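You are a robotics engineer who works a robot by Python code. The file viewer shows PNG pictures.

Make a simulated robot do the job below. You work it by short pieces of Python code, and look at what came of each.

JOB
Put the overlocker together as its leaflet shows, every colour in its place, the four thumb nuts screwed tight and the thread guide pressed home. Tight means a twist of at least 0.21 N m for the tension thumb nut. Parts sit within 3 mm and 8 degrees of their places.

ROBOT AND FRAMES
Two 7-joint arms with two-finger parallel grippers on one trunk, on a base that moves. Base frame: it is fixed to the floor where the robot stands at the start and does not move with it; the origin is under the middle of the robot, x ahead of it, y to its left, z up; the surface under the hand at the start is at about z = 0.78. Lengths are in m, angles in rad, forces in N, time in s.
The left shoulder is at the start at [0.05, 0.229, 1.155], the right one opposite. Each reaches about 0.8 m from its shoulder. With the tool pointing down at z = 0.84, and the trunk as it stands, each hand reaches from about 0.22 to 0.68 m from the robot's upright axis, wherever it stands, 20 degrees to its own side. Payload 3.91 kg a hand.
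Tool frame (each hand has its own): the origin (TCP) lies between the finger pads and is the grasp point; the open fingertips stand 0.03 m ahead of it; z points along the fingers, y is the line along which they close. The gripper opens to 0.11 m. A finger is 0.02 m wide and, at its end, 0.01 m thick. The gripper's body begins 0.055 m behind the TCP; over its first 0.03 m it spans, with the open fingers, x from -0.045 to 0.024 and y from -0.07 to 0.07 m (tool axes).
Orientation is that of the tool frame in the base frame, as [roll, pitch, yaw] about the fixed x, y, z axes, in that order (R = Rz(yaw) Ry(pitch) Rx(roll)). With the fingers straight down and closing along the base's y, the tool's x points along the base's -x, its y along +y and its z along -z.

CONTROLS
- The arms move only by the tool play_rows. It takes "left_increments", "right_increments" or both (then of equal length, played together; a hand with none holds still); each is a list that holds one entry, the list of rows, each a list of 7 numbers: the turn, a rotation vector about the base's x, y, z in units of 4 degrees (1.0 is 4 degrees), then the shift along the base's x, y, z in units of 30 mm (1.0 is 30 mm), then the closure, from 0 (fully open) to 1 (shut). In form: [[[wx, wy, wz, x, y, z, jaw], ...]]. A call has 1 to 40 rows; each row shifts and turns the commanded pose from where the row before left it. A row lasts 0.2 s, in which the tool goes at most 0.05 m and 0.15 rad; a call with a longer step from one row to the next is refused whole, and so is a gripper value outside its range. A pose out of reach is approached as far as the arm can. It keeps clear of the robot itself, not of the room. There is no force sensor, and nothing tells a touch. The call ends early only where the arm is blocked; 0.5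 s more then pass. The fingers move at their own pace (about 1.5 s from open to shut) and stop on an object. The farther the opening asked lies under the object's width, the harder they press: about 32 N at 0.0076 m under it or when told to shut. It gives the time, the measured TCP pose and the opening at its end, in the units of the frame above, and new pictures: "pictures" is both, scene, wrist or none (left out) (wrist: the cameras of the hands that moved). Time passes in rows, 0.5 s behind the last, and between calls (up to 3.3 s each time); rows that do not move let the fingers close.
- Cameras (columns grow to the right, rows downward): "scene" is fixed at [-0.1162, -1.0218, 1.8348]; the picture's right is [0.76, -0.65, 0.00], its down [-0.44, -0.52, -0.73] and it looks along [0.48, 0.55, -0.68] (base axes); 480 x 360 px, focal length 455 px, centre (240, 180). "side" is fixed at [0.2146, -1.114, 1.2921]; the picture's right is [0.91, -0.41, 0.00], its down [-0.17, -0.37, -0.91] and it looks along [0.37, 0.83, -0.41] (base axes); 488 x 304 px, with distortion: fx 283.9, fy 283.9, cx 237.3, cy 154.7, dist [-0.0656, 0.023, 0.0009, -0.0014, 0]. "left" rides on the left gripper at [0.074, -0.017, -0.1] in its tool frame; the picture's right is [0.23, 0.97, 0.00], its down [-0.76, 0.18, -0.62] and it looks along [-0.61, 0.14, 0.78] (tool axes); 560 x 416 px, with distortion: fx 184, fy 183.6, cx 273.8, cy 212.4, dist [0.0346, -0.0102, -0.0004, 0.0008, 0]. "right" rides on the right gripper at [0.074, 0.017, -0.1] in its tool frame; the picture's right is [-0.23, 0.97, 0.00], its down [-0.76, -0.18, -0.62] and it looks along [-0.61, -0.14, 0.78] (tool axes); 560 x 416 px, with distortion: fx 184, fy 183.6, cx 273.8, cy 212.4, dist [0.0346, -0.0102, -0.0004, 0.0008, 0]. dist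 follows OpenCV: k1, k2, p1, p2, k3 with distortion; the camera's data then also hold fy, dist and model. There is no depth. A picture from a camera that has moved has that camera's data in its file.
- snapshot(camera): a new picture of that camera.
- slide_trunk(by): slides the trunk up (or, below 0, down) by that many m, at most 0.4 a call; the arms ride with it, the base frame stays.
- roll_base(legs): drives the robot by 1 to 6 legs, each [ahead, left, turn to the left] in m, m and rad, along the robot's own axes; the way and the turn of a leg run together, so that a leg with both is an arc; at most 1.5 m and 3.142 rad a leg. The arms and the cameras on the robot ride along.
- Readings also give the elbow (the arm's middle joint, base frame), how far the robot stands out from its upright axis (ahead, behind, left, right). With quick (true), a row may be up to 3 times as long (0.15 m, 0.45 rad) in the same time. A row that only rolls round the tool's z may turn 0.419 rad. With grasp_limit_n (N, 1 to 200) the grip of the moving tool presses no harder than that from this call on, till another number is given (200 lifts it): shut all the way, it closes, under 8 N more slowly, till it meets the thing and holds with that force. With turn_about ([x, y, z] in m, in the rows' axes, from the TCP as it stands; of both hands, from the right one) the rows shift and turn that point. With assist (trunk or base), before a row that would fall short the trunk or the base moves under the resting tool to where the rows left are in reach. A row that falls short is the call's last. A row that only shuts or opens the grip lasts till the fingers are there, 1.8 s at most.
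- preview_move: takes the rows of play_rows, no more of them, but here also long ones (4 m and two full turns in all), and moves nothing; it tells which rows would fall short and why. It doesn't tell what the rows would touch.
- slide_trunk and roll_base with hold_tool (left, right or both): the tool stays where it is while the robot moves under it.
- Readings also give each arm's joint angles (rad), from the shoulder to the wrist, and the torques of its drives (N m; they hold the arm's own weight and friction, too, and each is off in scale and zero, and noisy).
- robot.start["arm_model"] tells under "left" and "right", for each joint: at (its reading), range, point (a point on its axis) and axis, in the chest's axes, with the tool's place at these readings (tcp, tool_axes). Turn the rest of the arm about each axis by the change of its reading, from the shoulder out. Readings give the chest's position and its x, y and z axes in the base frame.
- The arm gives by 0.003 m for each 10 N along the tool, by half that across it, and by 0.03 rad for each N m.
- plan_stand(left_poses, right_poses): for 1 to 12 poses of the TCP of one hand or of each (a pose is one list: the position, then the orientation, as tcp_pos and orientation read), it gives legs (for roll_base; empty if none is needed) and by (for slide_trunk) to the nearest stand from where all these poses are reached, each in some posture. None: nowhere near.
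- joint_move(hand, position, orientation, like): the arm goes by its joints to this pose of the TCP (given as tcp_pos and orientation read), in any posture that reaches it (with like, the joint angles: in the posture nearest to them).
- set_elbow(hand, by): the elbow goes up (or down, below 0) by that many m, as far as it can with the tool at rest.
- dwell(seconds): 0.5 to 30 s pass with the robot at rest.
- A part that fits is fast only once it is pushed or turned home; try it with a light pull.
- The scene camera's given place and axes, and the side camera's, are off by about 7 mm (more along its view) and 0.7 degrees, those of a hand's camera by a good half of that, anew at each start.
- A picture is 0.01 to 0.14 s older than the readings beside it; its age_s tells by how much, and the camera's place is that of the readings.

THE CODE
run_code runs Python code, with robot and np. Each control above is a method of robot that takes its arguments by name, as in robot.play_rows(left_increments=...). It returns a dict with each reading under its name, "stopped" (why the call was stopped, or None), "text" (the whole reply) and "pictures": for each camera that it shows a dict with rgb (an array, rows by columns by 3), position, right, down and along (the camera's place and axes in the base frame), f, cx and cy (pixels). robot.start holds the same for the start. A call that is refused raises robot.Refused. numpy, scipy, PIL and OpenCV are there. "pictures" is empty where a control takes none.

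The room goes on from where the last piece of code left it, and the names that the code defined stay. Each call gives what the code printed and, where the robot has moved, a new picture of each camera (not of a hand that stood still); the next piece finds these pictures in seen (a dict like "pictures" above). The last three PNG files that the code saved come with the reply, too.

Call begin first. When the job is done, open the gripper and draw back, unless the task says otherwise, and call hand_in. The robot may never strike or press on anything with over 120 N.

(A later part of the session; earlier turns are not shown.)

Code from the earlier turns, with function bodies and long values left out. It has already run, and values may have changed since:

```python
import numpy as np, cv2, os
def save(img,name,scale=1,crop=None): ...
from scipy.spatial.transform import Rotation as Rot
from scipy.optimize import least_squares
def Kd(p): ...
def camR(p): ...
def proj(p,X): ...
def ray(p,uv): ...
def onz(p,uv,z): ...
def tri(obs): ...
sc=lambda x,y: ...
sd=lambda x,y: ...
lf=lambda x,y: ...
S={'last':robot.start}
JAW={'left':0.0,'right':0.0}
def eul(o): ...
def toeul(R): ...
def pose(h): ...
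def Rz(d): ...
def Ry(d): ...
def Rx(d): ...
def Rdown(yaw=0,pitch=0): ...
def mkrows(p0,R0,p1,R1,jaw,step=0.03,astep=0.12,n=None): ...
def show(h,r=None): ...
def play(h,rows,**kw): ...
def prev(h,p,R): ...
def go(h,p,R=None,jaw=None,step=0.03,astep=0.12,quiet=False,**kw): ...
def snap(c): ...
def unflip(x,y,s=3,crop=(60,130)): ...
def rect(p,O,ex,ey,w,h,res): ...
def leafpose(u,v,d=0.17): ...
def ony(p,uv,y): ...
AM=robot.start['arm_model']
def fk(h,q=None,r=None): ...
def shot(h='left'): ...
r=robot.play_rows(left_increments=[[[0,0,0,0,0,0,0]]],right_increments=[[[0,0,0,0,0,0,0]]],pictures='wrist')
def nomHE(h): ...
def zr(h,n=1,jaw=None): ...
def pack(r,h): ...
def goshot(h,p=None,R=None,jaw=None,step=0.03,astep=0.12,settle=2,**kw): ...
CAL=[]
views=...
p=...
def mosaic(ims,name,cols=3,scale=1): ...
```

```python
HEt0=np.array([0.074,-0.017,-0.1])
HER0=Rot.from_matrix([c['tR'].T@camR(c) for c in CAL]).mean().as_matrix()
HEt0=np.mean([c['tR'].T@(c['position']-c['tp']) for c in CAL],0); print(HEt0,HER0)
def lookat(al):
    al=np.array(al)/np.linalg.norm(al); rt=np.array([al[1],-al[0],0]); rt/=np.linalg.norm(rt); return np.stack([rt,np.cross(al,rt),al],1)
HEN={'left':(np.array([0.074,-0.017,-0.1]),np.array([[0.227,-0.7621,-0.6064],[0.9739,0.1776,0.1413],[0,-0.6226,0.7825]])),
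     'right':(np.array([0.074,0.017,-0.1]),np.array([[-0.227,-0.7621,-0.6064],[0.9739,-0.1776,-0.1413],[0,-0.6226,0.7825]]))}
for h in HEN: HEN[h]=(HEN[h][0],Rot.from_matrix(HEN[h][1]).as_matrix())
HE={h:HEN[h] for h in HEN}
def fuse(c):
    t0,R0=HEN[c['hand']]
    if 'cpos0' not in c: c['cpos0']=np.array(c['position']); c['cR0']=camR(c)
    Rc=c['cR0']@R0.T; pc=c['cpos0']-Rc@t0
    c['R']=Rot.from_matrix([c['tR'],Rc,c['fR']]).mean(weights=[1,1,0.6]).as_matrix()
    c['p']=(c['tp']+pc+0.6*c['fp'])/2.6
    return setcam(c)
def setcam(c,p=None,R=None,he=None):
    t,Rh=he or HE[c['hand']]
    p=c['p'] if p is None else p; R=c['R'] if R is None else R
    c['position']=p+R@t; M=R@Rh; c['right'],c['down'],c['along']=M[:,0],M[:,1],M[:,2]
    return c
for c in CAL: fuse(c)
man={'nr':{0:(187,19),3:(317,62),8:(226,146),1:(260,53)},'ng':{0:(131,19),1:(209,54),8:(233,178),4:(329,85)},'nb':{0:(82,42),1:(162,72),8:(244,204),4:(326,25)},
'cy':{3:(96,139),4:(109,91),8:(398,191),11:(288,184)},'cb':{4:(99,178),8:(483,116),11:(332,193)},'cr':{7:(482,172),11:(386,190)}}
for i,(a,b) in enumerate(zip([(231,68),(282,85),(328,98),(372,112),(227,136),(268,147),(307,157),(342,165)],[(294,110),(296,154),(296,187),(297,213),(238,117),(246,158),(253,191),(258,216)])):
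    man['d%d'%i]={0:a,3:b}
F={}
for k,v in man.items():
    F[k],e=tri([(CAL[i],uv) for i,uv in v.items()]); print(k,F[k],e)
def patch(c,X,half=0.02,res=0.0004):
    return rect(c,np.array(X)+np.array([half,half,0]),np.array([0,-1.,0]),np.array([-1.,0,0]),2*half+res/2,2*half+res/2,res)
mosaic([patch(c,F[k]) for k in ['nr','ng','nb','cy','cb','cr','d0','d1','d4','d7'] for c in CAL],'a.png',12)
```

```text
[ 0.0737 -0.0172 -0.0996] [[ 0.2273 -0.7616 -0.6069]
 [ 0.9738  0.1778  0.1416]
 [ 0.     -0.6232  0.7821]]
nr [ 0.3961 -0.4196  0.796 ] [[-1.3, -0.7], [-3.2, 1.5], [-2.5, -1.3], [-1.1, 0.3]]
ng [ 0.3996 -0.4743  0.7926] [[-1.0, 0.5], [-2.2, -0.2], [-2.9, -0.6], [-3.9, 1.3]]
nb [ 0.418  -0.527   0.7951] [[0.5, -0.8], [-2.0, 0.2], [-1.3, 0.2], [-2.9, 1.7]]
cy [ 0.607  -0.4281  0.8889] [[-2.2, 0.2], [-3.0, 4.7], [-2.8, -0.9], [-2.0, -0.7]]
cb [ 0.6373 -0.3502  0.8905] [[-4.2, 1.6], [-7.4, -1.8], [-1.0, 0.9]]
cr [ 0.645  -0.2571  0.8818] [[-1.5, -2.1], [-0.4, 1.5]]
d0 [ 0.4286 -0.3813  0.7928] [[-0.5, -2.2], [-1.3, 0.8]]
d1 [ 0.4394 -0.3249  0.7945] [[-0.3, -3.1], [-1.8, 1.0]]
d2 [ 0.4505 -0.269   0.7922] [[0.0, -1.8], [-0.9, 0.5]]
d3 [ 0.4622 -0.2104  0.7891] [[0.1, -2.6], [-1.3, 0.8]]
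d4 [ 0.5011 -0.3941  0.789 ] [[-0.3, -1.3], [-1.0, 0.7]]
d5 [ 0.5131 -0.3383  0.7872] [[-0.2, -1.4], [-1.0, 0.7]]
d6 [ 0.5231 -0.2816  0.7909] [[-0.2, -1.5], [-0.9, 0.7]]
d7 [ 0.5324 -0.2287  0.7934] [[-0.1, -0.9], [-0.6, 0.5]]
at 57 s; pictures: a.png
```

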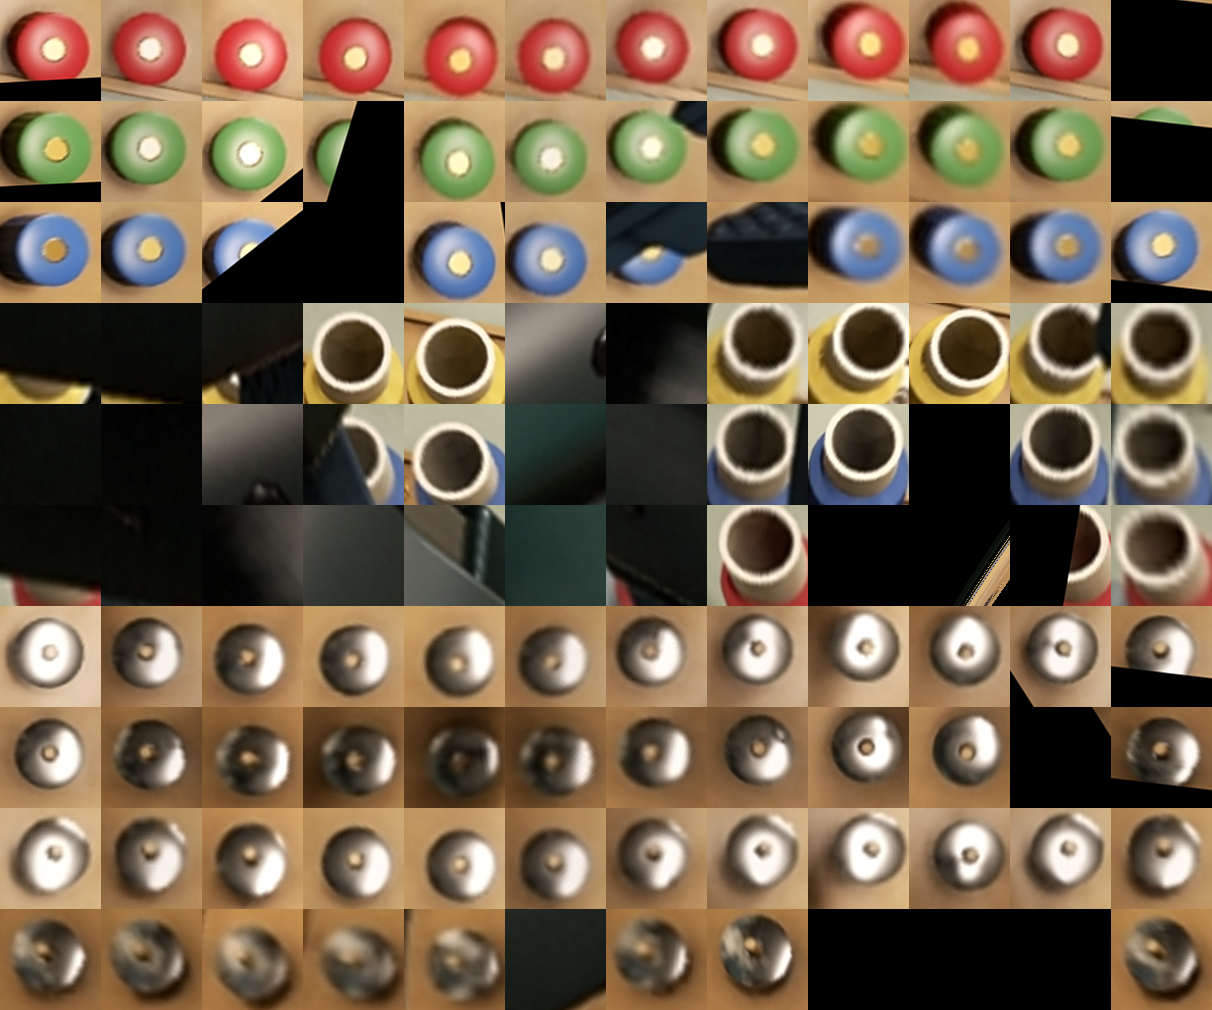

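```python
from scipy.ndimage import map_coordinates, gaussian_filter
from scipy.optimize import minimize
def circfit(img,res,rs,c0=None,search=0.008,sign=0,arc=None,sig=1.5):
    """img: scalar float image. returns centre px (x,y), radius(m), score. sign=+1: brighter outside"""
    g=gaussian_filter(img.astype(float),sig); gy,gx=np.gradient(g)
    if c0 is None: c0=((img.shape[1]-1)/2,(img.shape[0]-1)/2)
    th=np.linspace(0,2*np.pi,72,endpoint=False) if arc is None else np.radians(arc)
    cs,sn=np.cos(th),np.sin(th)
    def sc_(cx,cy,r):
        cx=np.asarray(cx,float)[...,None]; cy=np.asarray(cy,float)[...,None]
        xs=cx+r*cs; ys=cy+r*sn
        d=map_coordinates(gx,[ys,xs],order=1)*cs+map_coordinates(gy,[ys,xs],order=1)*sn
        d=np.abs(d) if sign==0 else np.maximum(d*sign,0)
        return np.sqrt(d+1e-9).mean(-1)
    n=search/res; o=np.arange(-n,n+.1,1.5); OX,OY=np.meshgrid(o,o); best=(-1,)
    for r in rs:
        s=sc_(c0[0]+OX,c0[1]+OY,r/res); i=np.unravel_index(s.argmax(),s.shape)
        if s[i]>best[0]: best=(s[i],c0[0]+OX[i],c0[1]+OY[i],r/res)
    if len(rs)>1:
        m=minimize(lambda v:-sc_(v[0],v[1],v[2]),best[1:],method='Nelder-Mead',options=dict(initial_simplex=np.array(best[1:])+np.vstack([np.zeros(3),np.eye(3)]),xatol=.02))
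        return m.x[:2],m.x[2]*res,-m.fun
    m=minimize(lambda v:-sc_(v[0],v[1],best[3]),best[1:3],method='Nelder-Mead',options=dict(initial_simplex=np.array(best[1:3])+np.vstack([np.zeros(2),np.eye(2)]),xatol=.02))
    return m.x,rs[0],-m.fun
def findc(c,X,rs,fn,sign,half=0.022,res=0.00025,search=0.007,arc=None):
    im=patch(c,X,half,res); ctr,r,s=circfit(fn(im.astype(float)),res,rs,sign=sign,search=search,arc=arc)
    W=np.array(X)+np.array([half-ctr[1]*res,half-ctr[0]*res,0])
    v=im.copy(); cv2.circle(v,(int(ctr[0]*16),int(ctr[1]*16)),int(r/res*16),(255,0,255),1,cv2.LINE_AA,4)
    return W,r,s,v
gray=lambda a:a.mean(2)
vis={'nr':range(11),'ng':[0,1,2,4,5,6,7,8,9,10],'nb':[0,1,4,5,8,9,10,11],'cy':[3,4,7,8,9,10,11],'cb':[4,7,8,10,11],'cr':[7,11]}
fns={'nr':lambda a:a[...,1],'ng':lambda a:a[...,0],'nb':lambda a:a[...,0]-a[...,2],'cy':gray,'cb':gray,'cr':gray}
OBS=[]; vs=[]
for k in vis:
    for i in vis[k]:
        W,r,s,v=findc(CAL[i],F[k],[0.004,0.0045,0.005] if k[0]=='n' else [0.012,0.0125,0.013],fns[k],-1 if k[0]=='n' else 1)
        OBS.append((k,i,proj(CAL[i],W)[0],0.25)); vs.append(v)
mosaic(vs,'a.png',9,0.7)
# SIFT
MASK=np.full((416,560),255,np.uint8)
cv2.fillPoly(MASK,[np.array([(0,416),(0,365),(70,285),(70,250),(110,215),(165,170),(195,152),(214,156),(212,195),(195,230),(345,250),(330,200),(350,182),(372,200),(392,222),(418,258),(448,268),(465,322),(520,416)])],0)
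sift=cv2.SIFT_create(contrastThreshold=0.02)
def feats(c):
    g=cv2.cvtColor(c['rgb'],cv2.COLOR_RGB2GRAY)
    kp,de=sift.detectAndCompute(g,MASK); return np.array([k.pt for k in kp])-0.25,de
FE=[feats(c) for c in CAL]
bf=cv2.BFMatcher(); MT=[]
for i in range(len(CAL)):
    for j in range(i+1,len(CAL)):
        for m,n in bf.knnMatch(FE[i][1],FE[j][1],k=2):
            if m.distance<0.7*n.distance:
                a,b=FE[i][0][m.queryIdx],FE[j][0][m.trainIdx]
                X,e=tri([(CAL[i],a),(CAL[j],b)])
                if np.abs(e).max()<5 and (X-CAL[i]['position'])@CAL[i]['along']>0.05: MT.append((i,j,a,b))
print(len(MT))
```

```text
742
at 57 s; pictures: a.png
```

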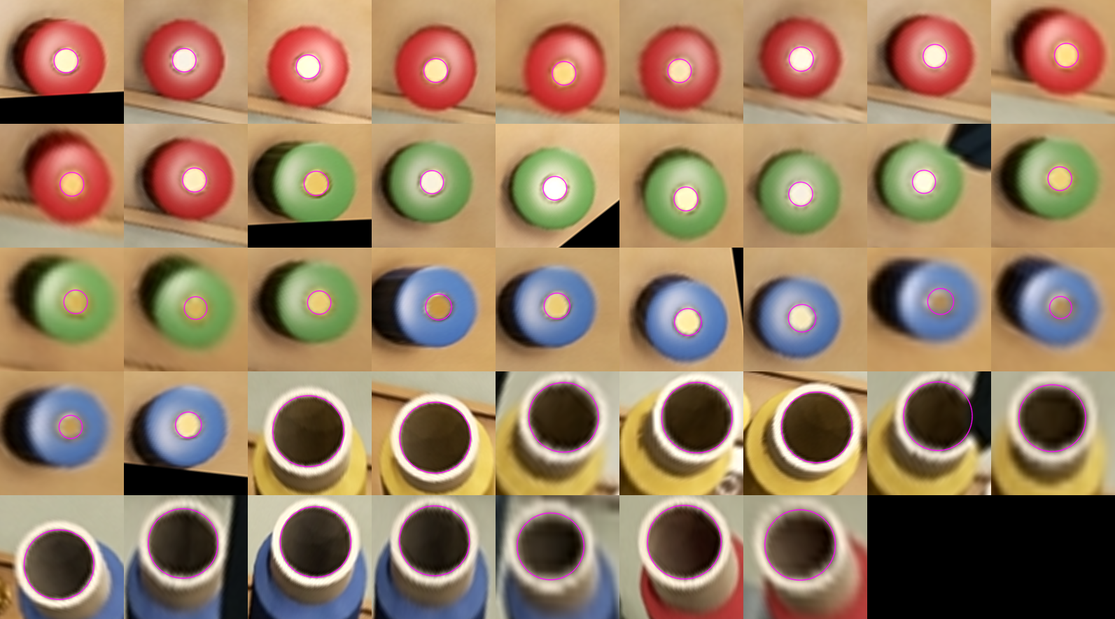

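```python
def norm_(c,uv):
    K,d=Kd(c); n=cv2.undistortPointsIter(np.array(uv,float).reshape(-1,1,2),K,d,None,None,(3,50,1e-9)).reshape(-1,2)
    return np.c_[n,np.ones(len(n))]
def BA(V,OBS,MT,F,h='left',fixhe=False,sp=0.00045,sr=0.0011):
    keys=sorted({o[0] for o in OBS}); ki={k:i for i,k in enumerate(keys)}; nv=len(V)
    oi=np.array([o[1] for o in OBS]); ok=np.array([ki[o[0]] for o in OBS]); on=norm_(V[0],[o[2] for o in OBS]); ow=np.array([o[3] for o in OBS])
    if MT:
        mi=np.array([m[0] for m in MT]); mj=np.array([m[1] for m in MT]); ma=norm_(V[0],[m[2] for m in MT]); mb=norm_(V[0],[m[3] for m in MT])
    Pp=np.array([c['p'] for c in V]); PR=np.array([c['R'] for c in V]); t0,R0=HE[h] if fixhe else HEN[h]
    def un(x):
        t=t0+x[:3]*1e-3; Rh=R0@Rot.from_rotvec(x[3:6]*1e-3).as_matrix(); d=x[6:6+6*nv].reshape(nv,6)
        R=Rot.from_rotvec(d[:,3:]*sr).as_matrix()@PR; p=Pp+d[:,:3]*sp
        X=np.array([F[k] for k in keys])+x[6+6*nv:].reshape(-1,3)*1e-3
        return t,Rh,p,R,X
    def f(x,parts=False):
        t,Rh,p,R,X=un(x); C=p+R@t; M=R@Rh
        Xc=np.einsum('nji,nj->ni',M[oi],X[ok]-C[oi]); e=((Xc[:,:2]/Xc[:,2:]-on[:,:2])*184/ow[:,None]).ravel()
        s=np.zeros(0)
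        if MT:
            a=np.einsum('nij,nj->ni',M[mi],ma); b=np.einsum('nij,nj->ni',M[mj],mb); T=C[mj]-C[mi]
            l1=np.einsum('nji,nj->ni',M[mi],np.cross(T,b)); l2=np.einsum('nji,nj->ni',M[mj],np.cross(T,a))
            s=np.einsum('ni,ni->n',a,np.cross(T,b))/np.sqrt((l1[:,:2]**2).sum(1)+(l2[:,:2]**2).sum(1))*184/0.5
        if parts: return e,s
        rob=lambda r:np.sign(r)*np.sqrt(4*np.log1p(r*r/4))
        return np.r_[rob(e),rob(s),x[6:6+6*nv],x[:3]/(1e-3 if fixhe else 4),x[3:6]/(1e-3 if fixhe else 10)]
    x0=np.zeros(6+6*nv+3*len(keys))
    sol=least_squares(f,x0,x_scale='jac',max_nfev=100)
    t,Rh,p,R,X=un(sol.x); cov=np.linalg.pinv(sol.jac.T@sol.jac); e,s=f(sol.x,True)
    print('he',sol.x[:6].round(2),'sd',np.sqrt(np.diag(cov))[:6].round(2),'res',np.median(np.abs(e)).round(2),np.abs(e).max().round(1),np.median(np.abs(s)).round(2) if MT else '','pose',sol.x[6:6+6*nv].reshape(nv,6).std(0).round(2))
    return (t,Rh),p,R,{k:X[i] for k,i in ki.items()},{k:np.sqrt(np.diag(cov))[6+6*nv+3*i:9+6*nv+3*i] for k,i in ki.items()}
he,pp,RR,FF,SD=BA(CAL,OBS,MT,F)
he2,_,_,FF2,_=BA(CAL,OBS,[],F)
for k in FF: print(k,FF[k],SD[k].round(2),FF2[k])
HE['left']=he
for c,p,R in zip(CAL,pp,RR): setcam(c,p,R)
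F.update(FF)
for k,v in man.items():
    if k[0]=='d': F[k],e=tri([(CAL[i],uv) for i,uv in v.items()]); print(k,F[k],e)
mosaic([patch(c,F[k]) for k in ['d%d'%i for i in range(8)] for c in CAL],'a.png',12)
```

```text
he [ 2.03 -2.46 -1.76 -7.91 -4.43  3.66] sd [0.42 0.24 0.8  1.1  1.19 1.56] res 0.3 1.9 0.59 pose [0.7  0.84 0.99 0.78 0.79 0.61]
he [ 1.18 -1.76 -1.89 -5.52 -7.76  5.18] sd [0.68 0.63 0.87 1.96 2.52 2.61] res 0.22 0.8  pose [0.6  0.61 0.49 0.32 0.24 0.24]
cb [ 0.6361 -0.3513  0.896 ] [1.03 0.44 1.15] [ 0.6346 -0.3521  0.8976]
cr [ 0.6327 -0.2662  0.8968] [3.3  1.48 2.75] [ 0.6314 -0.2677  0.8983]
cy [ 0.605  -0.4298  0.8961] [0.8 0.4 1.1] [ 0.6038 -0.4299  0.8975]
nb [ 0.4176 -0.5262  0.8034] [0.36 0.71 1.39] [ 0.4174 -0.5255  0.8049]
ng [ 0.3999 -0.4739  0.8028] [0.38 0.48 1.42] [ 0.4001 -0.4733  0.8045]
nr [ 0.3962 -0.4212  0.8033] [0.37 0.28 1.39] [ 0.3965 -0.421   0.8047]
d0 [ 0.4294 -0.3826  0.798 ] [[-0.1, -0.3], [-0.2, 0.1]]
d1 [ 0.4403 -0.3271  0.8004] [[-0.2, -1.4], [-0.8, 0.4]]
d2 [ 0.4515 -0.2725  0.7995] [[0.0, -0.1], [-0.1, 0.0]]
d3 [ 0.4631 -0.2155  0.7975] [[0.0, -1.0], [-0.5, 0.3]]
d4 [ 0.5009 -0.3958  0.7948] [[-0.0, -0.0], [-0.0, 0.0]]
d5 [ 0.5131 -0.3407  0.7932] [[-0.0, -0.2], [-0.1, 0.1]]
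d6 [ 0.5232 -0.2848  0.7971] [[-0.0, -0.3], [-0.2, 0.1]]
d7 [ 0.5326 -0.2327  0.8   ] [[0.0, 0.3], [0.1, -0.1]]
at 57 s; pictures: a.png
```

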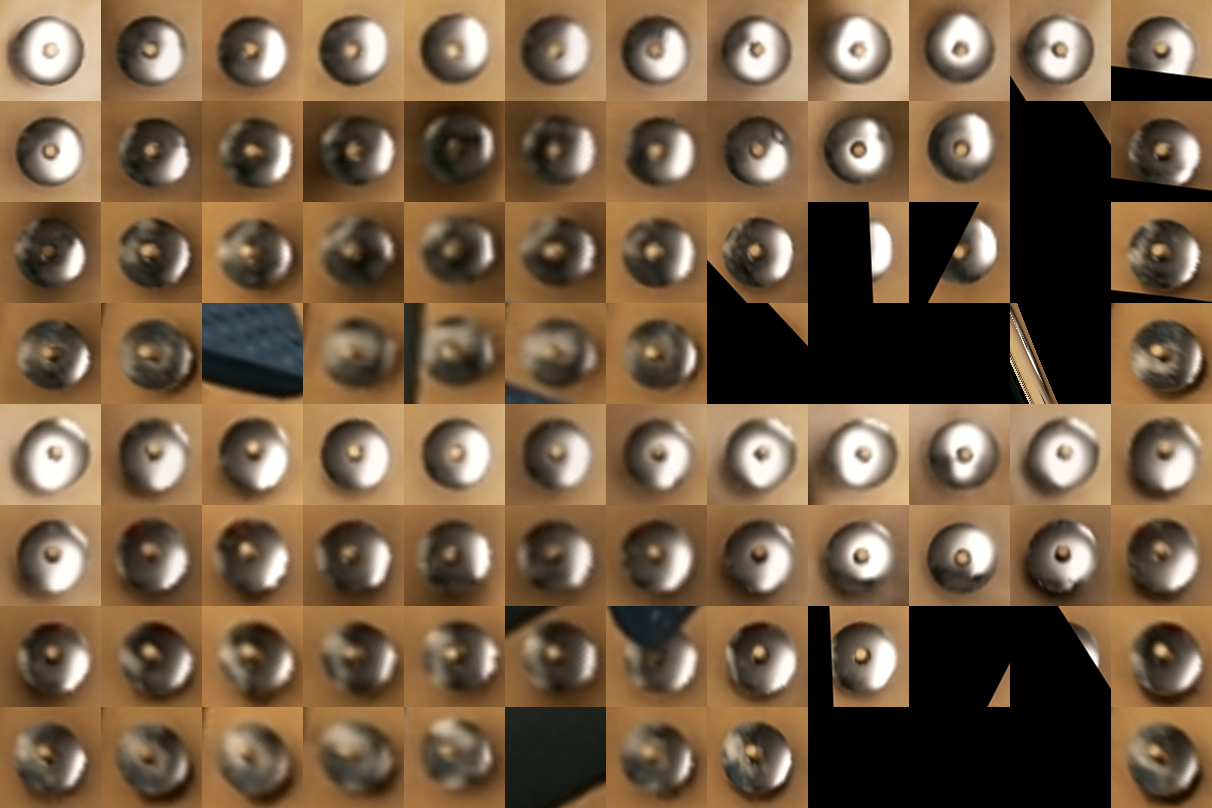

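```python
def gs(h,p=None,R=None,**kw):
    c=fuse(goshot(h,p,R,**kw)); 
    if S['last']['stopped']: print('!!',S['last']['stopped'])
    return c
c1=gs('left',[0.45,-0.37,0.86],Rdown(-10,0),jaw=0.4); CAL.append(c1)
print(prev('left',[0.46,-0.38,0.86],Rdown(-40,45)))
save(c1['rgb'][::-1,::-1],'a.png',4,(130,170,450,416))
c2=gs('left',[0.45,-0.39,0.85],Rdown(-40,30)); CAL.append(c2); show('left')
save(c2['rgb'][::-1,::-1],'b.png',4,(130,170,450,416))
```

```text
every row is in reach
left t 60.6 pos [0.4511, -0.3917, 0.8497] ori [3.137, 0.527, 2.441] gap 0.0666 q [1.192, 1.028, -1.707, 2.166, 0.63, -1.073, 1.203] stopped None
at 61 s; pictures: scene, left, side, a.png, b.png
```

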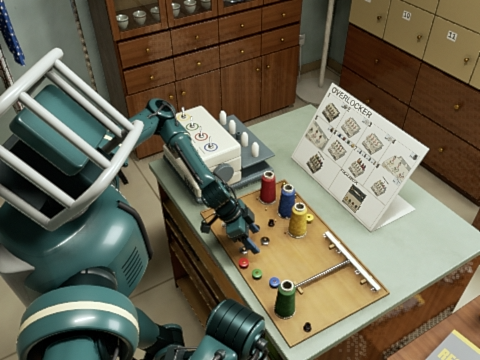

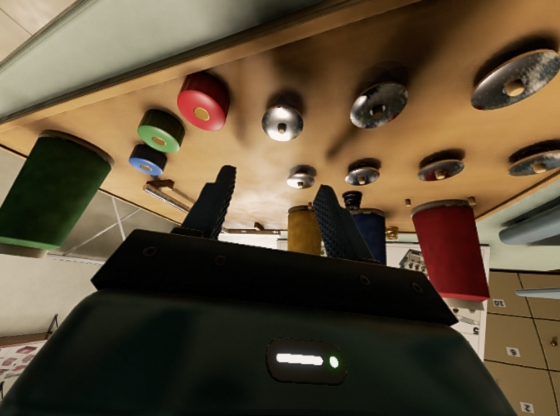

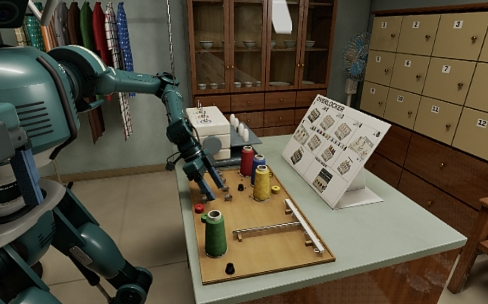

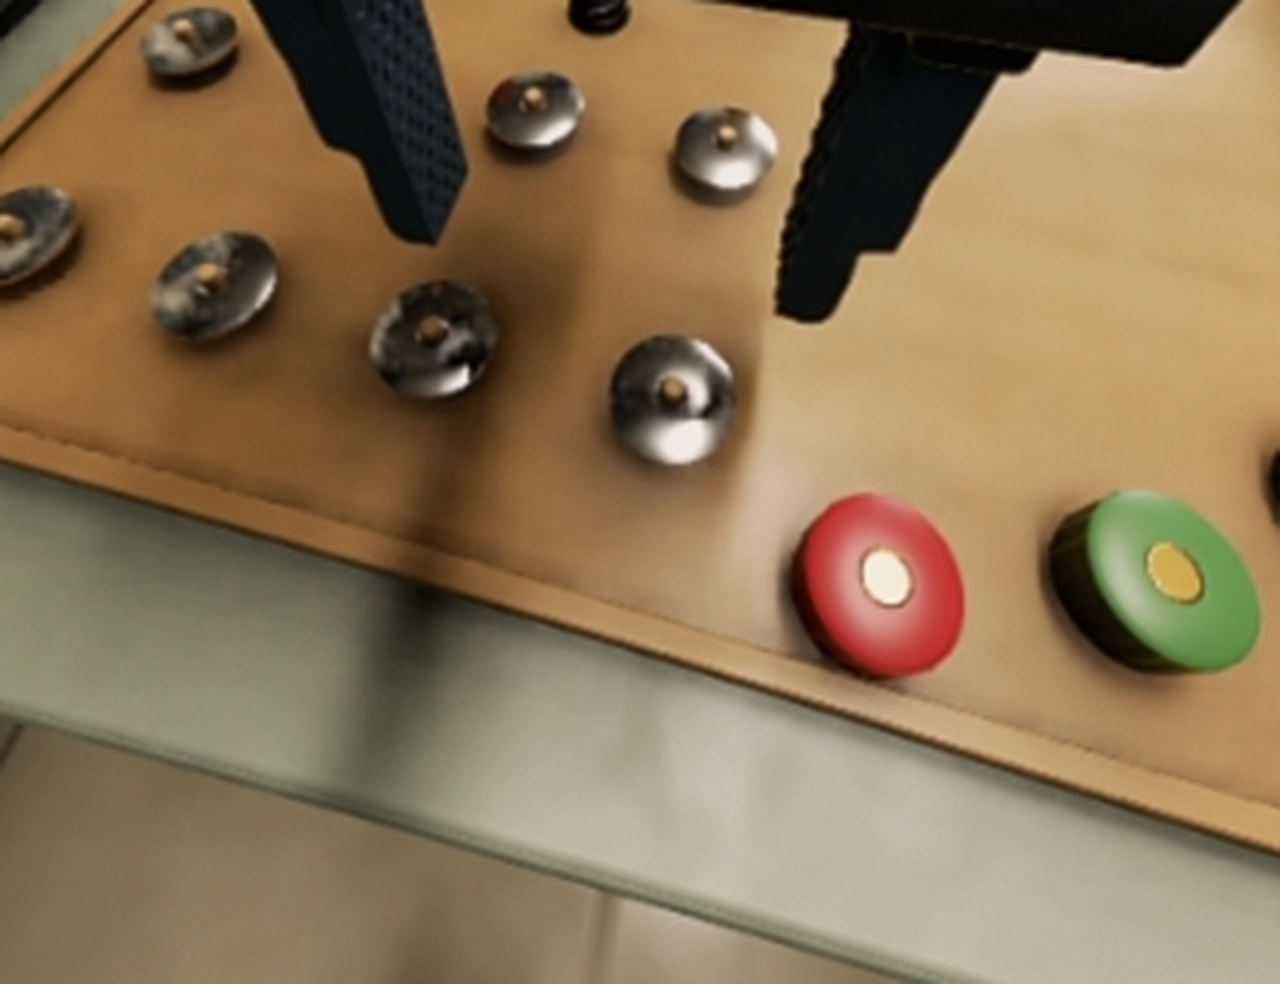

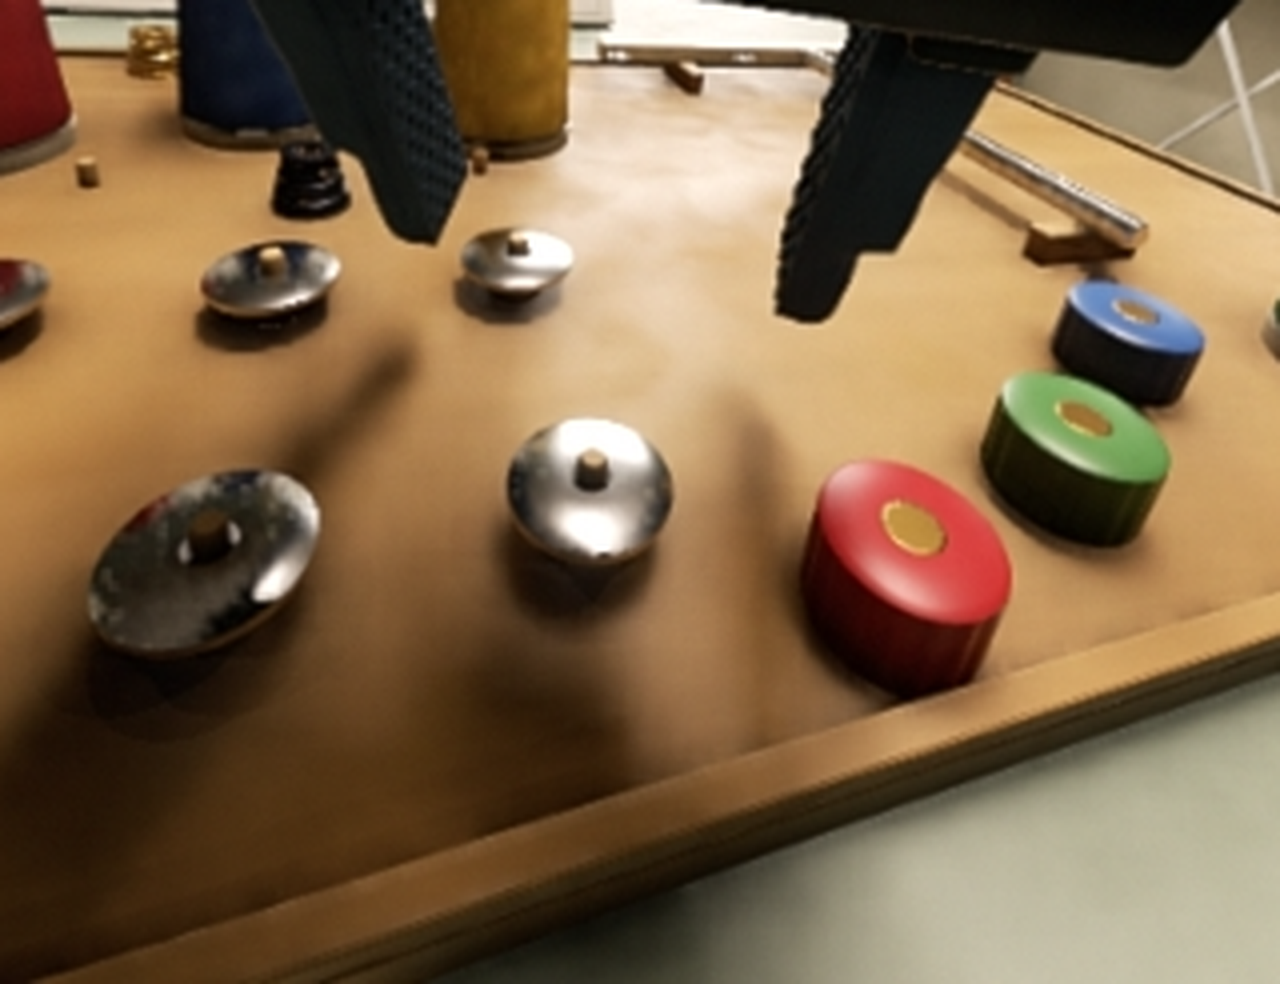

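```python
print(fk('left')[0])
go('left',[0.45,-0.39,0.95],Rdown(-20,0)); print(fk('left')[0])
go('left',[0.50,-0.30,1.10],Rdown(-10,0)); print(fk('left')[0])
MV=[]
for p,y,pt in [([0.55,-0.12,1.08],-10,0),([0.56,-0.03,1.06],-10,0),([0.57,0.05,1.06],-10,0)]:
    print(prev('left',p,Rdown(y,pt)))
    c=gs('left',p,Rdown(y,pt),jaw=0.2); MV.append(c); show('left')
save(MV[0]['rgb'][::-1,::-1],'a.png',3,(60,130,500,416))
save(MV[1]['rgb'][::-1,::-1],'b.png',3,(60,130,500,416))
save(MV[2]['rgb'][::-1,::-1],'c.png',3,(60,130,500,416))
```

```text
[[ 0.1025 -0.2455  1.1668]
 [ 0.1333 -0.189   1.1668]
 [ 0.2106 -0.1405  1.1491]
 [ 0.3992 -0.0433  1.0988]
 [ 0.4046 -0.1356  1.066 ]
 [ 0.3775 -0.3309  1.0136]
 [ 0.3988 -0.3485  0.966 ]
 [ 0.4511 -0.3917  0.8494]]
left t 62.3 pos [0.4505, -0.3891, 0.9496] ori [-3.141, -0.001, 2.796] gap 0.0666 q [1.51, 0.89, -1.541, 1.948, 1.531, -1.569, 1.211] stopped None
[[ 0.1028 -0.2444  1.1516]
 [ 0.1336 -0.1879  1.1516]
 [ 0.2195 -0.1524  1.1481]
 [ 0.4277 -0.0882  1.1394]
 [ 0.4489 -0.184   1.1383]
 [ 0.4517 -0.388   1.1379]
 [ 0.4516 -0.3879  1.0829]
 [ 0.4513 -0.3879  0.9479]]
left t 64.2 pos [0.4972, -0.2999, 1.1006] ori [3.142, 0.0, 2.964] gap 0.0666 q [1.747, 1.08, -1.363, 1.827, 1.752, -1.899, 1.11] stopped None
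[[ 0.1021 -0.2452  1.1568]
 [ 0.1329 -0.1887  1.1568]
 [ 0.2101 -0.1374  1.1645]
 [ 0.4001 -0.0335  1.1895]
 [ 0.4442 -0.1142  1.2237]
 [ 0.4986 -0.2995  1.2894]
 [ 0.4986 -0.2994  1.2344]
 [ 0.4984 -0.2994  1.0994]]
every row is in reach
left t 66.0 pos [0.5518, -0.1183, 1.0808] ori [-3.14, 0.0, 2.964] gap 0.0883 q [1.665, 1.452, -1.314, 1.663, 1.618, -1.918, 0.545] stopped None
every row is in reach
left t 67.3 pos [0.5606, -0.0344, 1.0599] ori [-3.14, 0.0, 2.964] gap 0.0883 q [1.609, 1.585, -1.316, 1.546, 1.564, -1.862, 0.284] stopped None
every row is in reach
left t 68.6 pos [0.5681, 0.0521, 1.0582] ori [3.141, -0.001, 2.974] gap 0.0883 q [1.587, 1.63, -1.283, 1.323, 1.492, -1.866, 0.012] stopped None
at 69 s; pictures: scene, left, side, a.png, b.png, c.png
```

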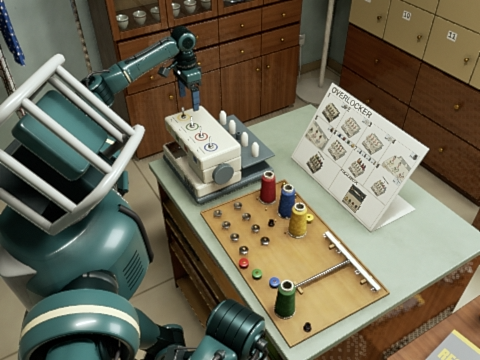

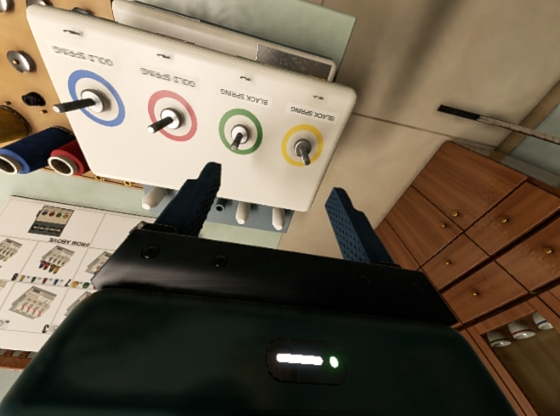

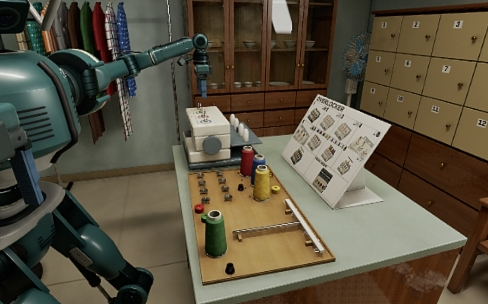

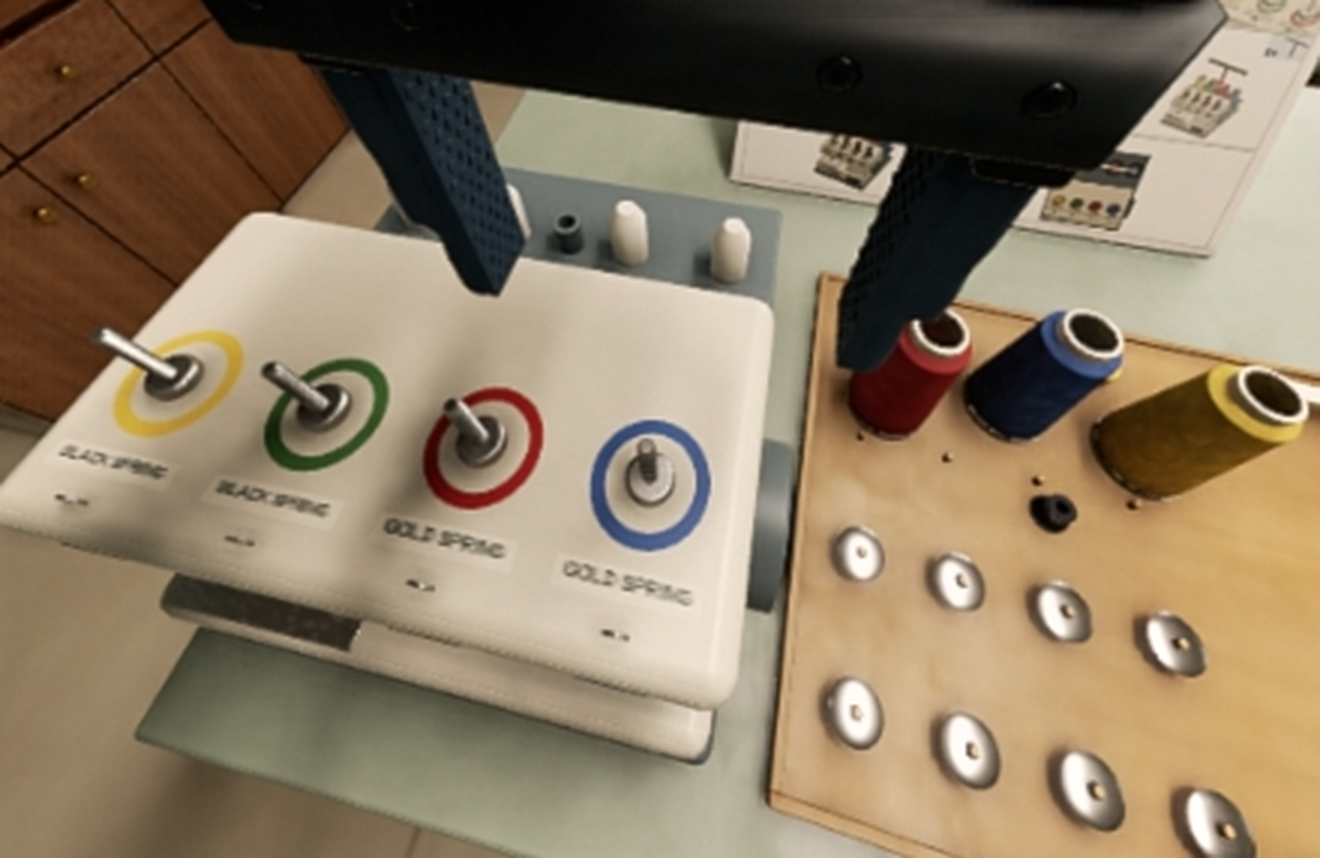

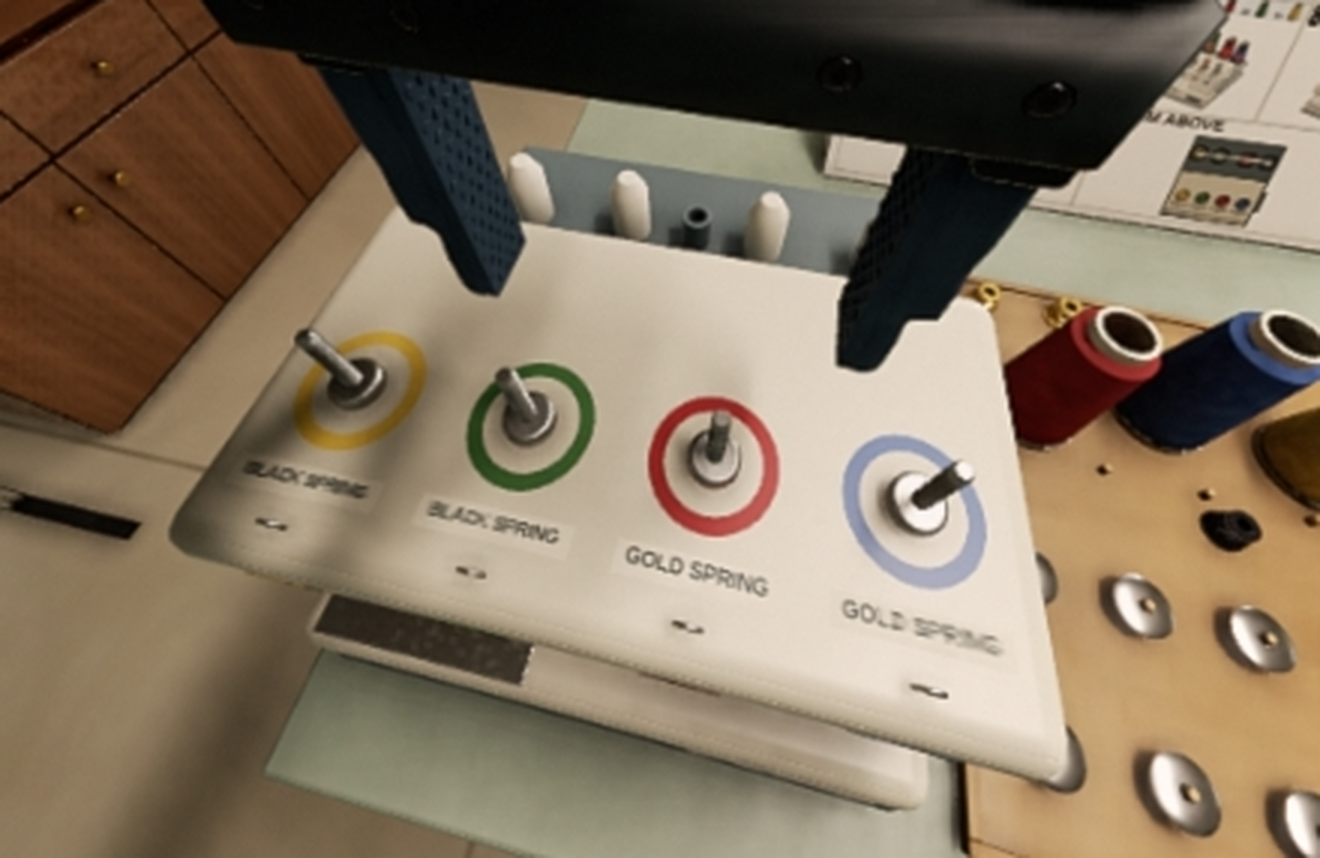

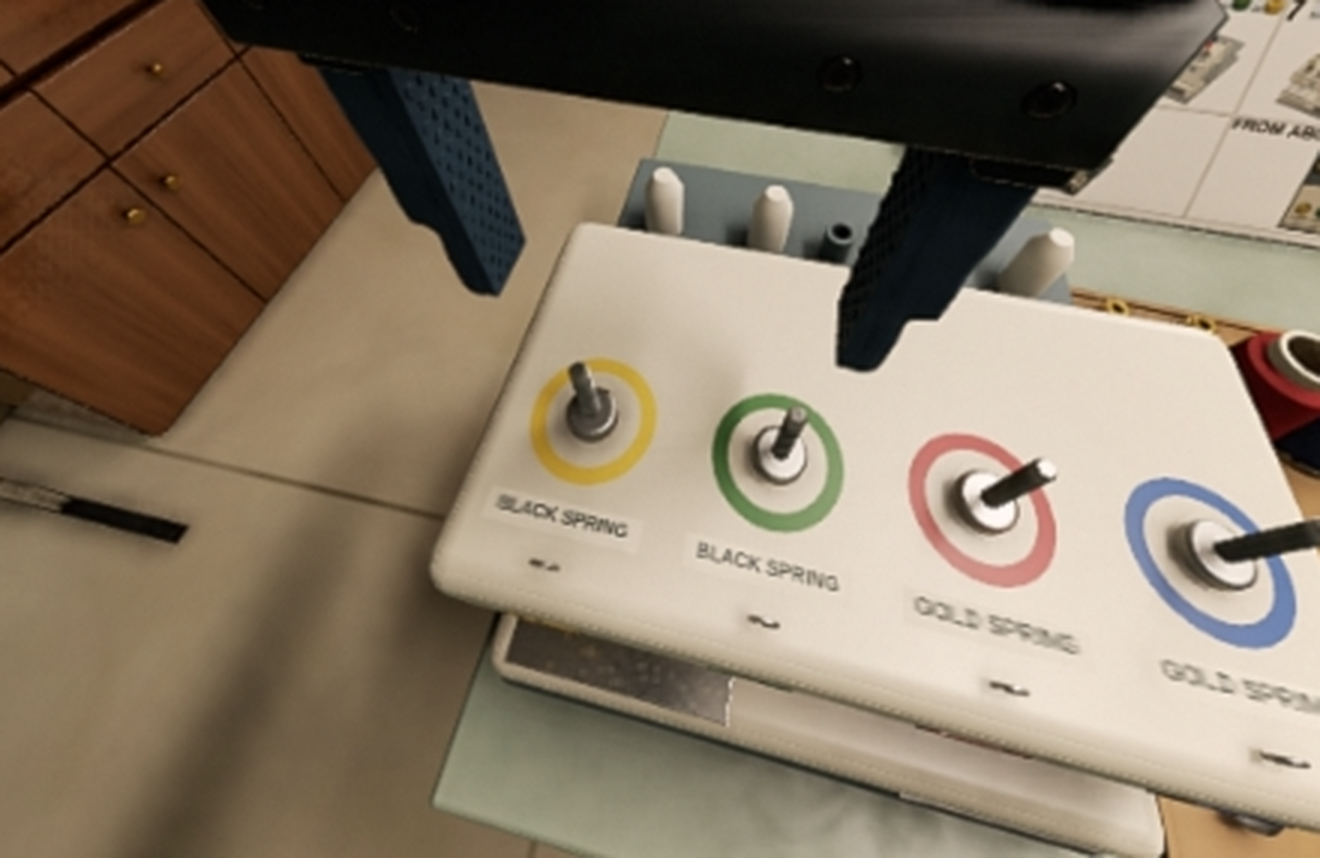

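```python
uf=unflip
man2={'ty':{0:uf(101,333),1:uf(303,334),2:uf(576,368)},'tg':{0:uf(269,369),1:uf(503,373),2:uf(797,414)},'tr':{0:uf(451,404),1:uf(720,417),2:uf(1045,468)},'tb':{0:uf(646,444),1:uf(963,470)},
'Ry':{1:uf(359,391),2:uf(593,421),0:uf(178,383)},'Rg':{0:uf(326,414),1:uf(531,426),2:uf(778,462)},'Rr':{0:uf(483,447),1:uf(714,466),2:uf(982,509)},'Rb':{0:uf(651,484),1:uf(914,510),2:uf(1210,562)},
'sock':{0:uf(567,221),1:uf(698,215),2:uf(841,232)},'py':{1:uf(520,156),2:uf(663,171)},'pg':{1:uf(628,175),2:uf(775,190)},'pr':{0:uf(626,205),1:uf(772,197)},'pb':{0:uf(734,222),2:uf(1061,234)}}
for k,v in man2.items():
    F[k],e=tri([(MV[i],uv) for i,uv in v.items()]); print(k,F[k],e)
for p,y,pt in [([0.55,0.0,1.06],30,0),([0.53,-0.02,1.06],70,0),([0.54,-0.06,1.07],100,0),([0.54,-0.04,1.06],-50,0),([0.54,-0.02,1.06],-95,0),([0.54,-0.06,1.06],-130,0),([0.54,-0.04,1.07],-40,25),([0.62,-0.06,1.07],-20,15),([0.68,-0.06,1.05],-20,0),([0.68,-0.12,1.05],-60,0)]:
    t=prev('left',p,Rdown(y,pt))
    if 'every' not in t: print(p,y,t); continue
    c=gs('left',p,Rdown(y,pt),astep=0.14); MV.append(c)
show('left')
mosaic([c['rgb'][:280] for c in MV[3:]],'a.png',3)
```

```text
ty [0.5578 0.0787 1.0045] [[-0.0, 0.4], [0.0, -0.5], [0.0, 0.1]]
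tg [0.5474 0.0147 1.005 ] [[-0.3, 0.8], [0.2, -0.7], [-0.1, -0.2]]
tr [ 0.5377 -0.049   1.0045] [[-0.3, 0.4], [0.5, -0.5], [-0.3, 0.0]]
tb [ 0.5271 -0.1128  1.006 ] [[-0.0, 0.1], [-0.0, -0.1]]
Ry [0.5556 0.0779 0.9656] [[-0.0, -0.1], [0.0, -0.0], [-0.0, 0.1]]
Rg [0.5458 0.0143 0.9652] [[-0.3, 0.2], [0.4, -0.1], [-0.2, -0.1]]
Rr [ 0.5359 -0.0492  0.9645] [[-0.4, 0.1], [0.6, 0.1], [-0.4, -0.2]]
Rb [ 0.5262 -0.1133  0.9632] [[-0.3, 0.2], [0.7, -0.1], [-0.6, -0.1]]
sock [ 0.6989 -0.0424  0.8975] [[-0.2, -0.0], [0.4, -0.3], [-0.2, 0.3]]
py [0.7172 0.0656 0.9249] [[0.0, -0.4], [-0.0, 0.4]]
pg [ 0.7092 -0.0002  0.9206] [[0.0, -0.2], [-0.0, 0.2]]
pr [ 0.6903 -0.084   0.9268] [[0.0, 0.2], [-0.0, -0.2]]
pb [ 0.6833 -0.1498  0.9227] [[-0.0, 0.1], [0.0, -0.1]]
left t 87.9 pos [0.6767, -0.12, 1.0502] ori [3.139, -0.005, 2.098] gap 0.0883 q [1.421, 1.061, -0.988, 1.0, 1.244, -1.906, -0.682] stopped None
at 88 s; pictures: scene, left, side, a.png
```

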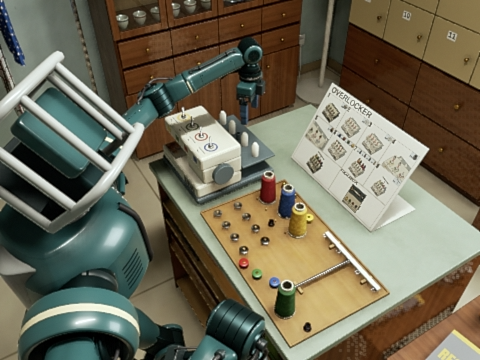

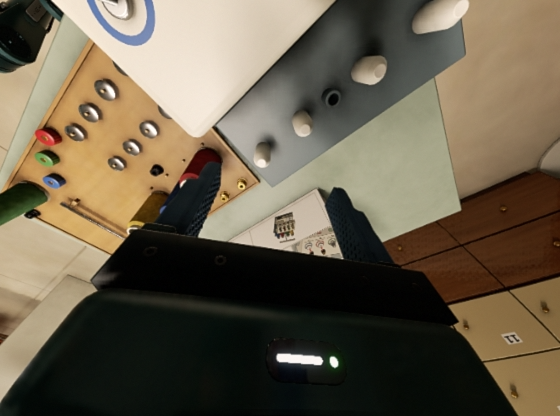

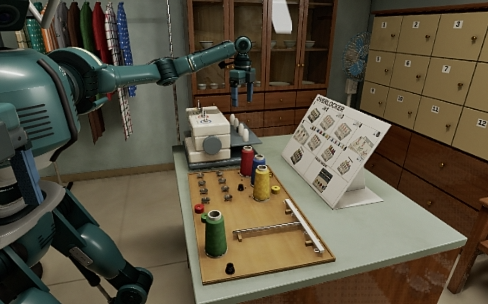

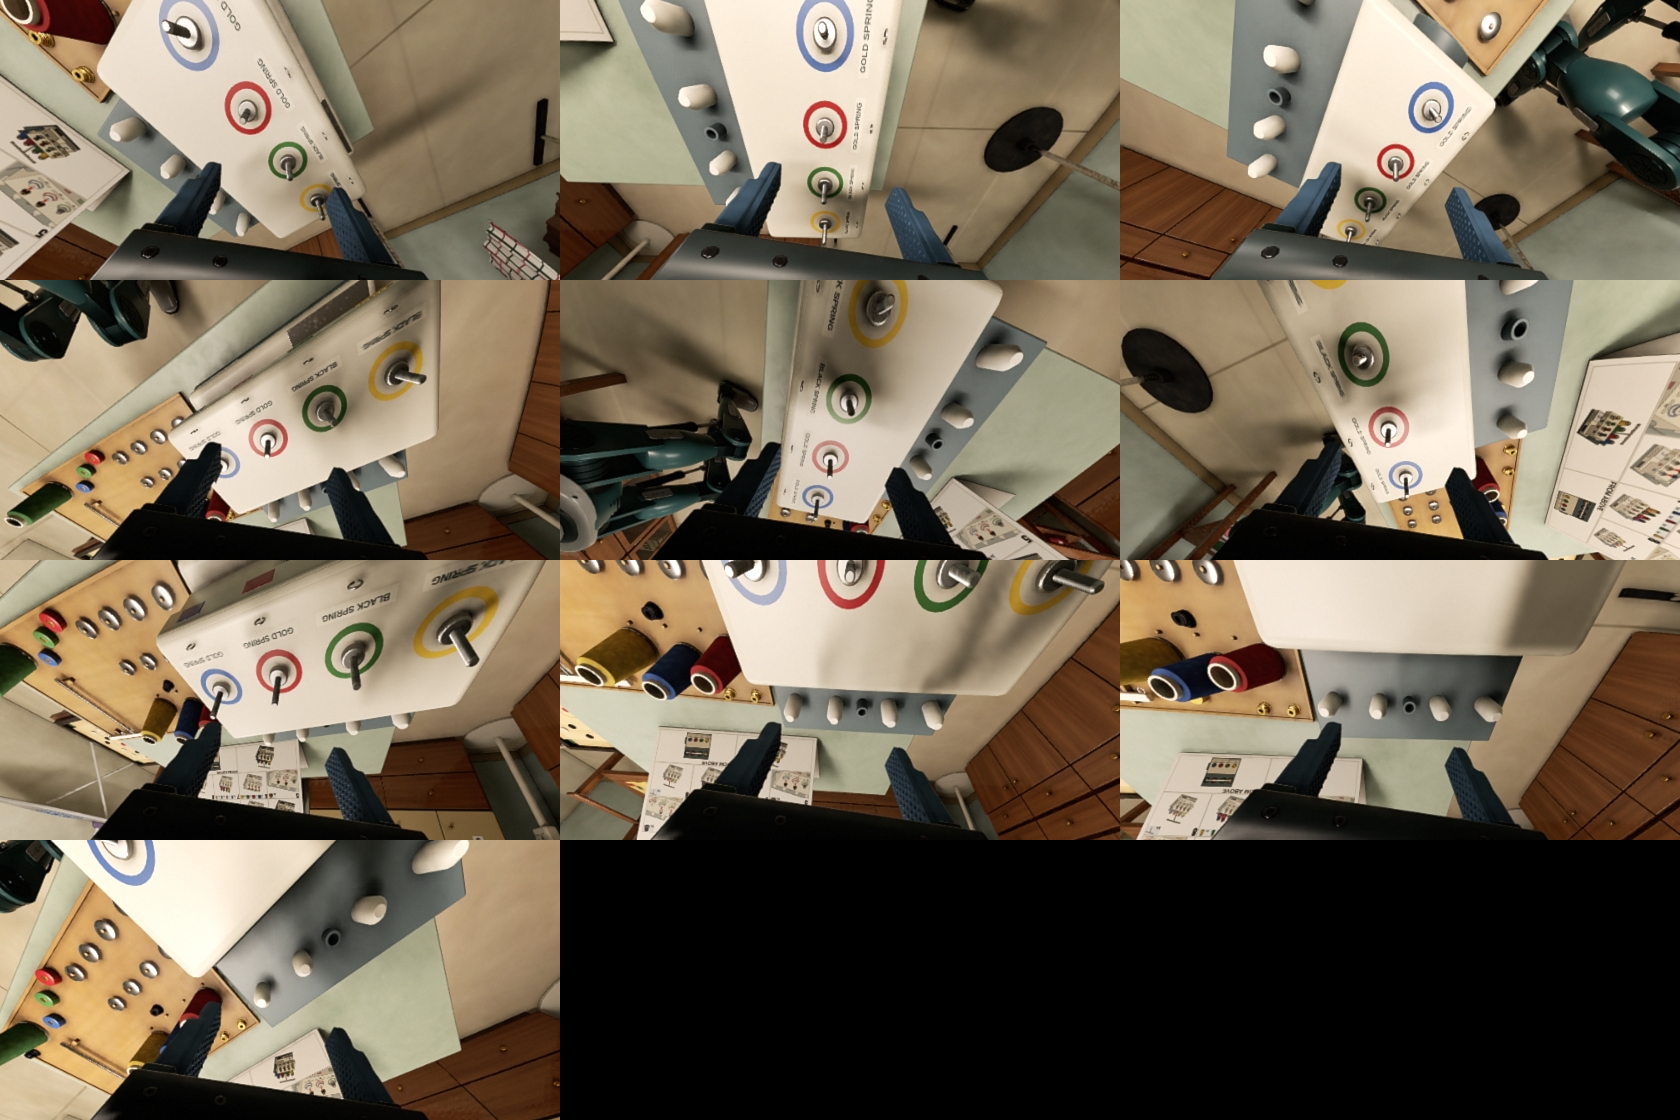

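```python
def sat(a): return (a.max(2)-a.min(2))/(a.max(2)+10)*255
def inview(c,X,r):
    th=np.linspace(0,2*np.pi,24,endpoint=False); uv=proj(c,np.array(X)+r*np.c_[np.cos(th),np.sin(th),0*th])
    ok=(uv[:,0]>2)&(uv[:,0]<557)&(uv[:,1]>2)&(uv[:,1]<225+0.09*(uv[:,0]-120))
    return ok.mean()
OB2=[];vs=[];rad=[]
for k in ['Ry','Rg','Rr','Rb']:
    F[k][2]=0.965
    for i,c in enumerate(MV):
        if inview(c,F[k],0.023)<0.6: continue
        W,r,s,v=findc(c,F[k],[0.0215,0.0225,0.0235],sat,-1,half=0.03,search=0.003,res=0.0003)
        OB2.append((k,i,proj(c,W)[0],0.15)); rad.append(r); cv2.putText(v,'%s%d'%(k,i),(2,14),0,0.5,(0,0,0),1); vs.append(v)
print(np.round(np.array(rad)*1e3,1))
mosaic(vs,'a.png',9,0.7)
vs=[]
for i,c in enumerate(MV):
    if inview(c,F['sock'],0.01)<1: continue
    W,r,s,v=findc(c,F['sock'],[0.004,0.0045,0.005],gray,1,half=0.015,search=0.004,res=0.0002)
    cv2.putText(v,'%d'%(i),(2,14),0,0.5,(255,255,0),1); vs.append(v); OB2.append(('sock',i,proj(c,W)[0],0.3)); print(i,W,r,s)
mosaic(vs,'b.png',7,1)
```

```text
[21.9 22.  21.7 22.  21.9 21.8 21.9 21.8 21.9 21.3 21.5 21.4 21.3 21.2 20.9 21.5 21.5 21.5 21.5 21.5 21.6 21.6 21.6 21.5 21.4 21.6 21.6 21.9 21.6 21.2 21.
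 21.2 21.2 21.3 21.4 21.5 21.1 21.1 21.1]
0 [ 0.6985 -0.0417  0.8975] 0.005327491071046519 2.386846705558704
1 [ 0.6996 -0.0425  0.8975] 0.005703117709105917 2.4055763013705067
2 [ 0.6985 -0.0421  0.8975] 0.005581199450752434 2.6288544485141214
3 [ 0.697  -0.0357  0.8975] 0.0019349369558259884 0.8480673661327071
4 [ 0.6979 -0.0424  0.8975] 0.0058378053082771796 3.071158320361116
5 [ 0.6974 -0.0419  0.8975] 0.005946887743634213 3.2007650658652125
6 [ 0.6985 -0.046   0.8975] 0.002573296802950594 2.179528887429705
7 [ 0.6984 -0.0438  0.8975] 0.005911537398279361 2.9812427868603817
8 [ 0.6988 -0.0421  0.8975] 0.006033991765626915 3.9077612720478245
9 [ 0.7018 -0.0431  0.8975] 0.0033903046612622635 2.409859842588406
10 [ 0.6969 -0.0437  0.8975] 0.005754445607819867 2.8466870808838065
11 [ 0.6984 -0.0425  0.8975] 0.005906595183661831 2.924771279268085
12 [ 0.6963 -0.0418  0.8975] 0.006003135181286556 2.6409946431941203
at 88 s; pictures: a.png, b.png
```

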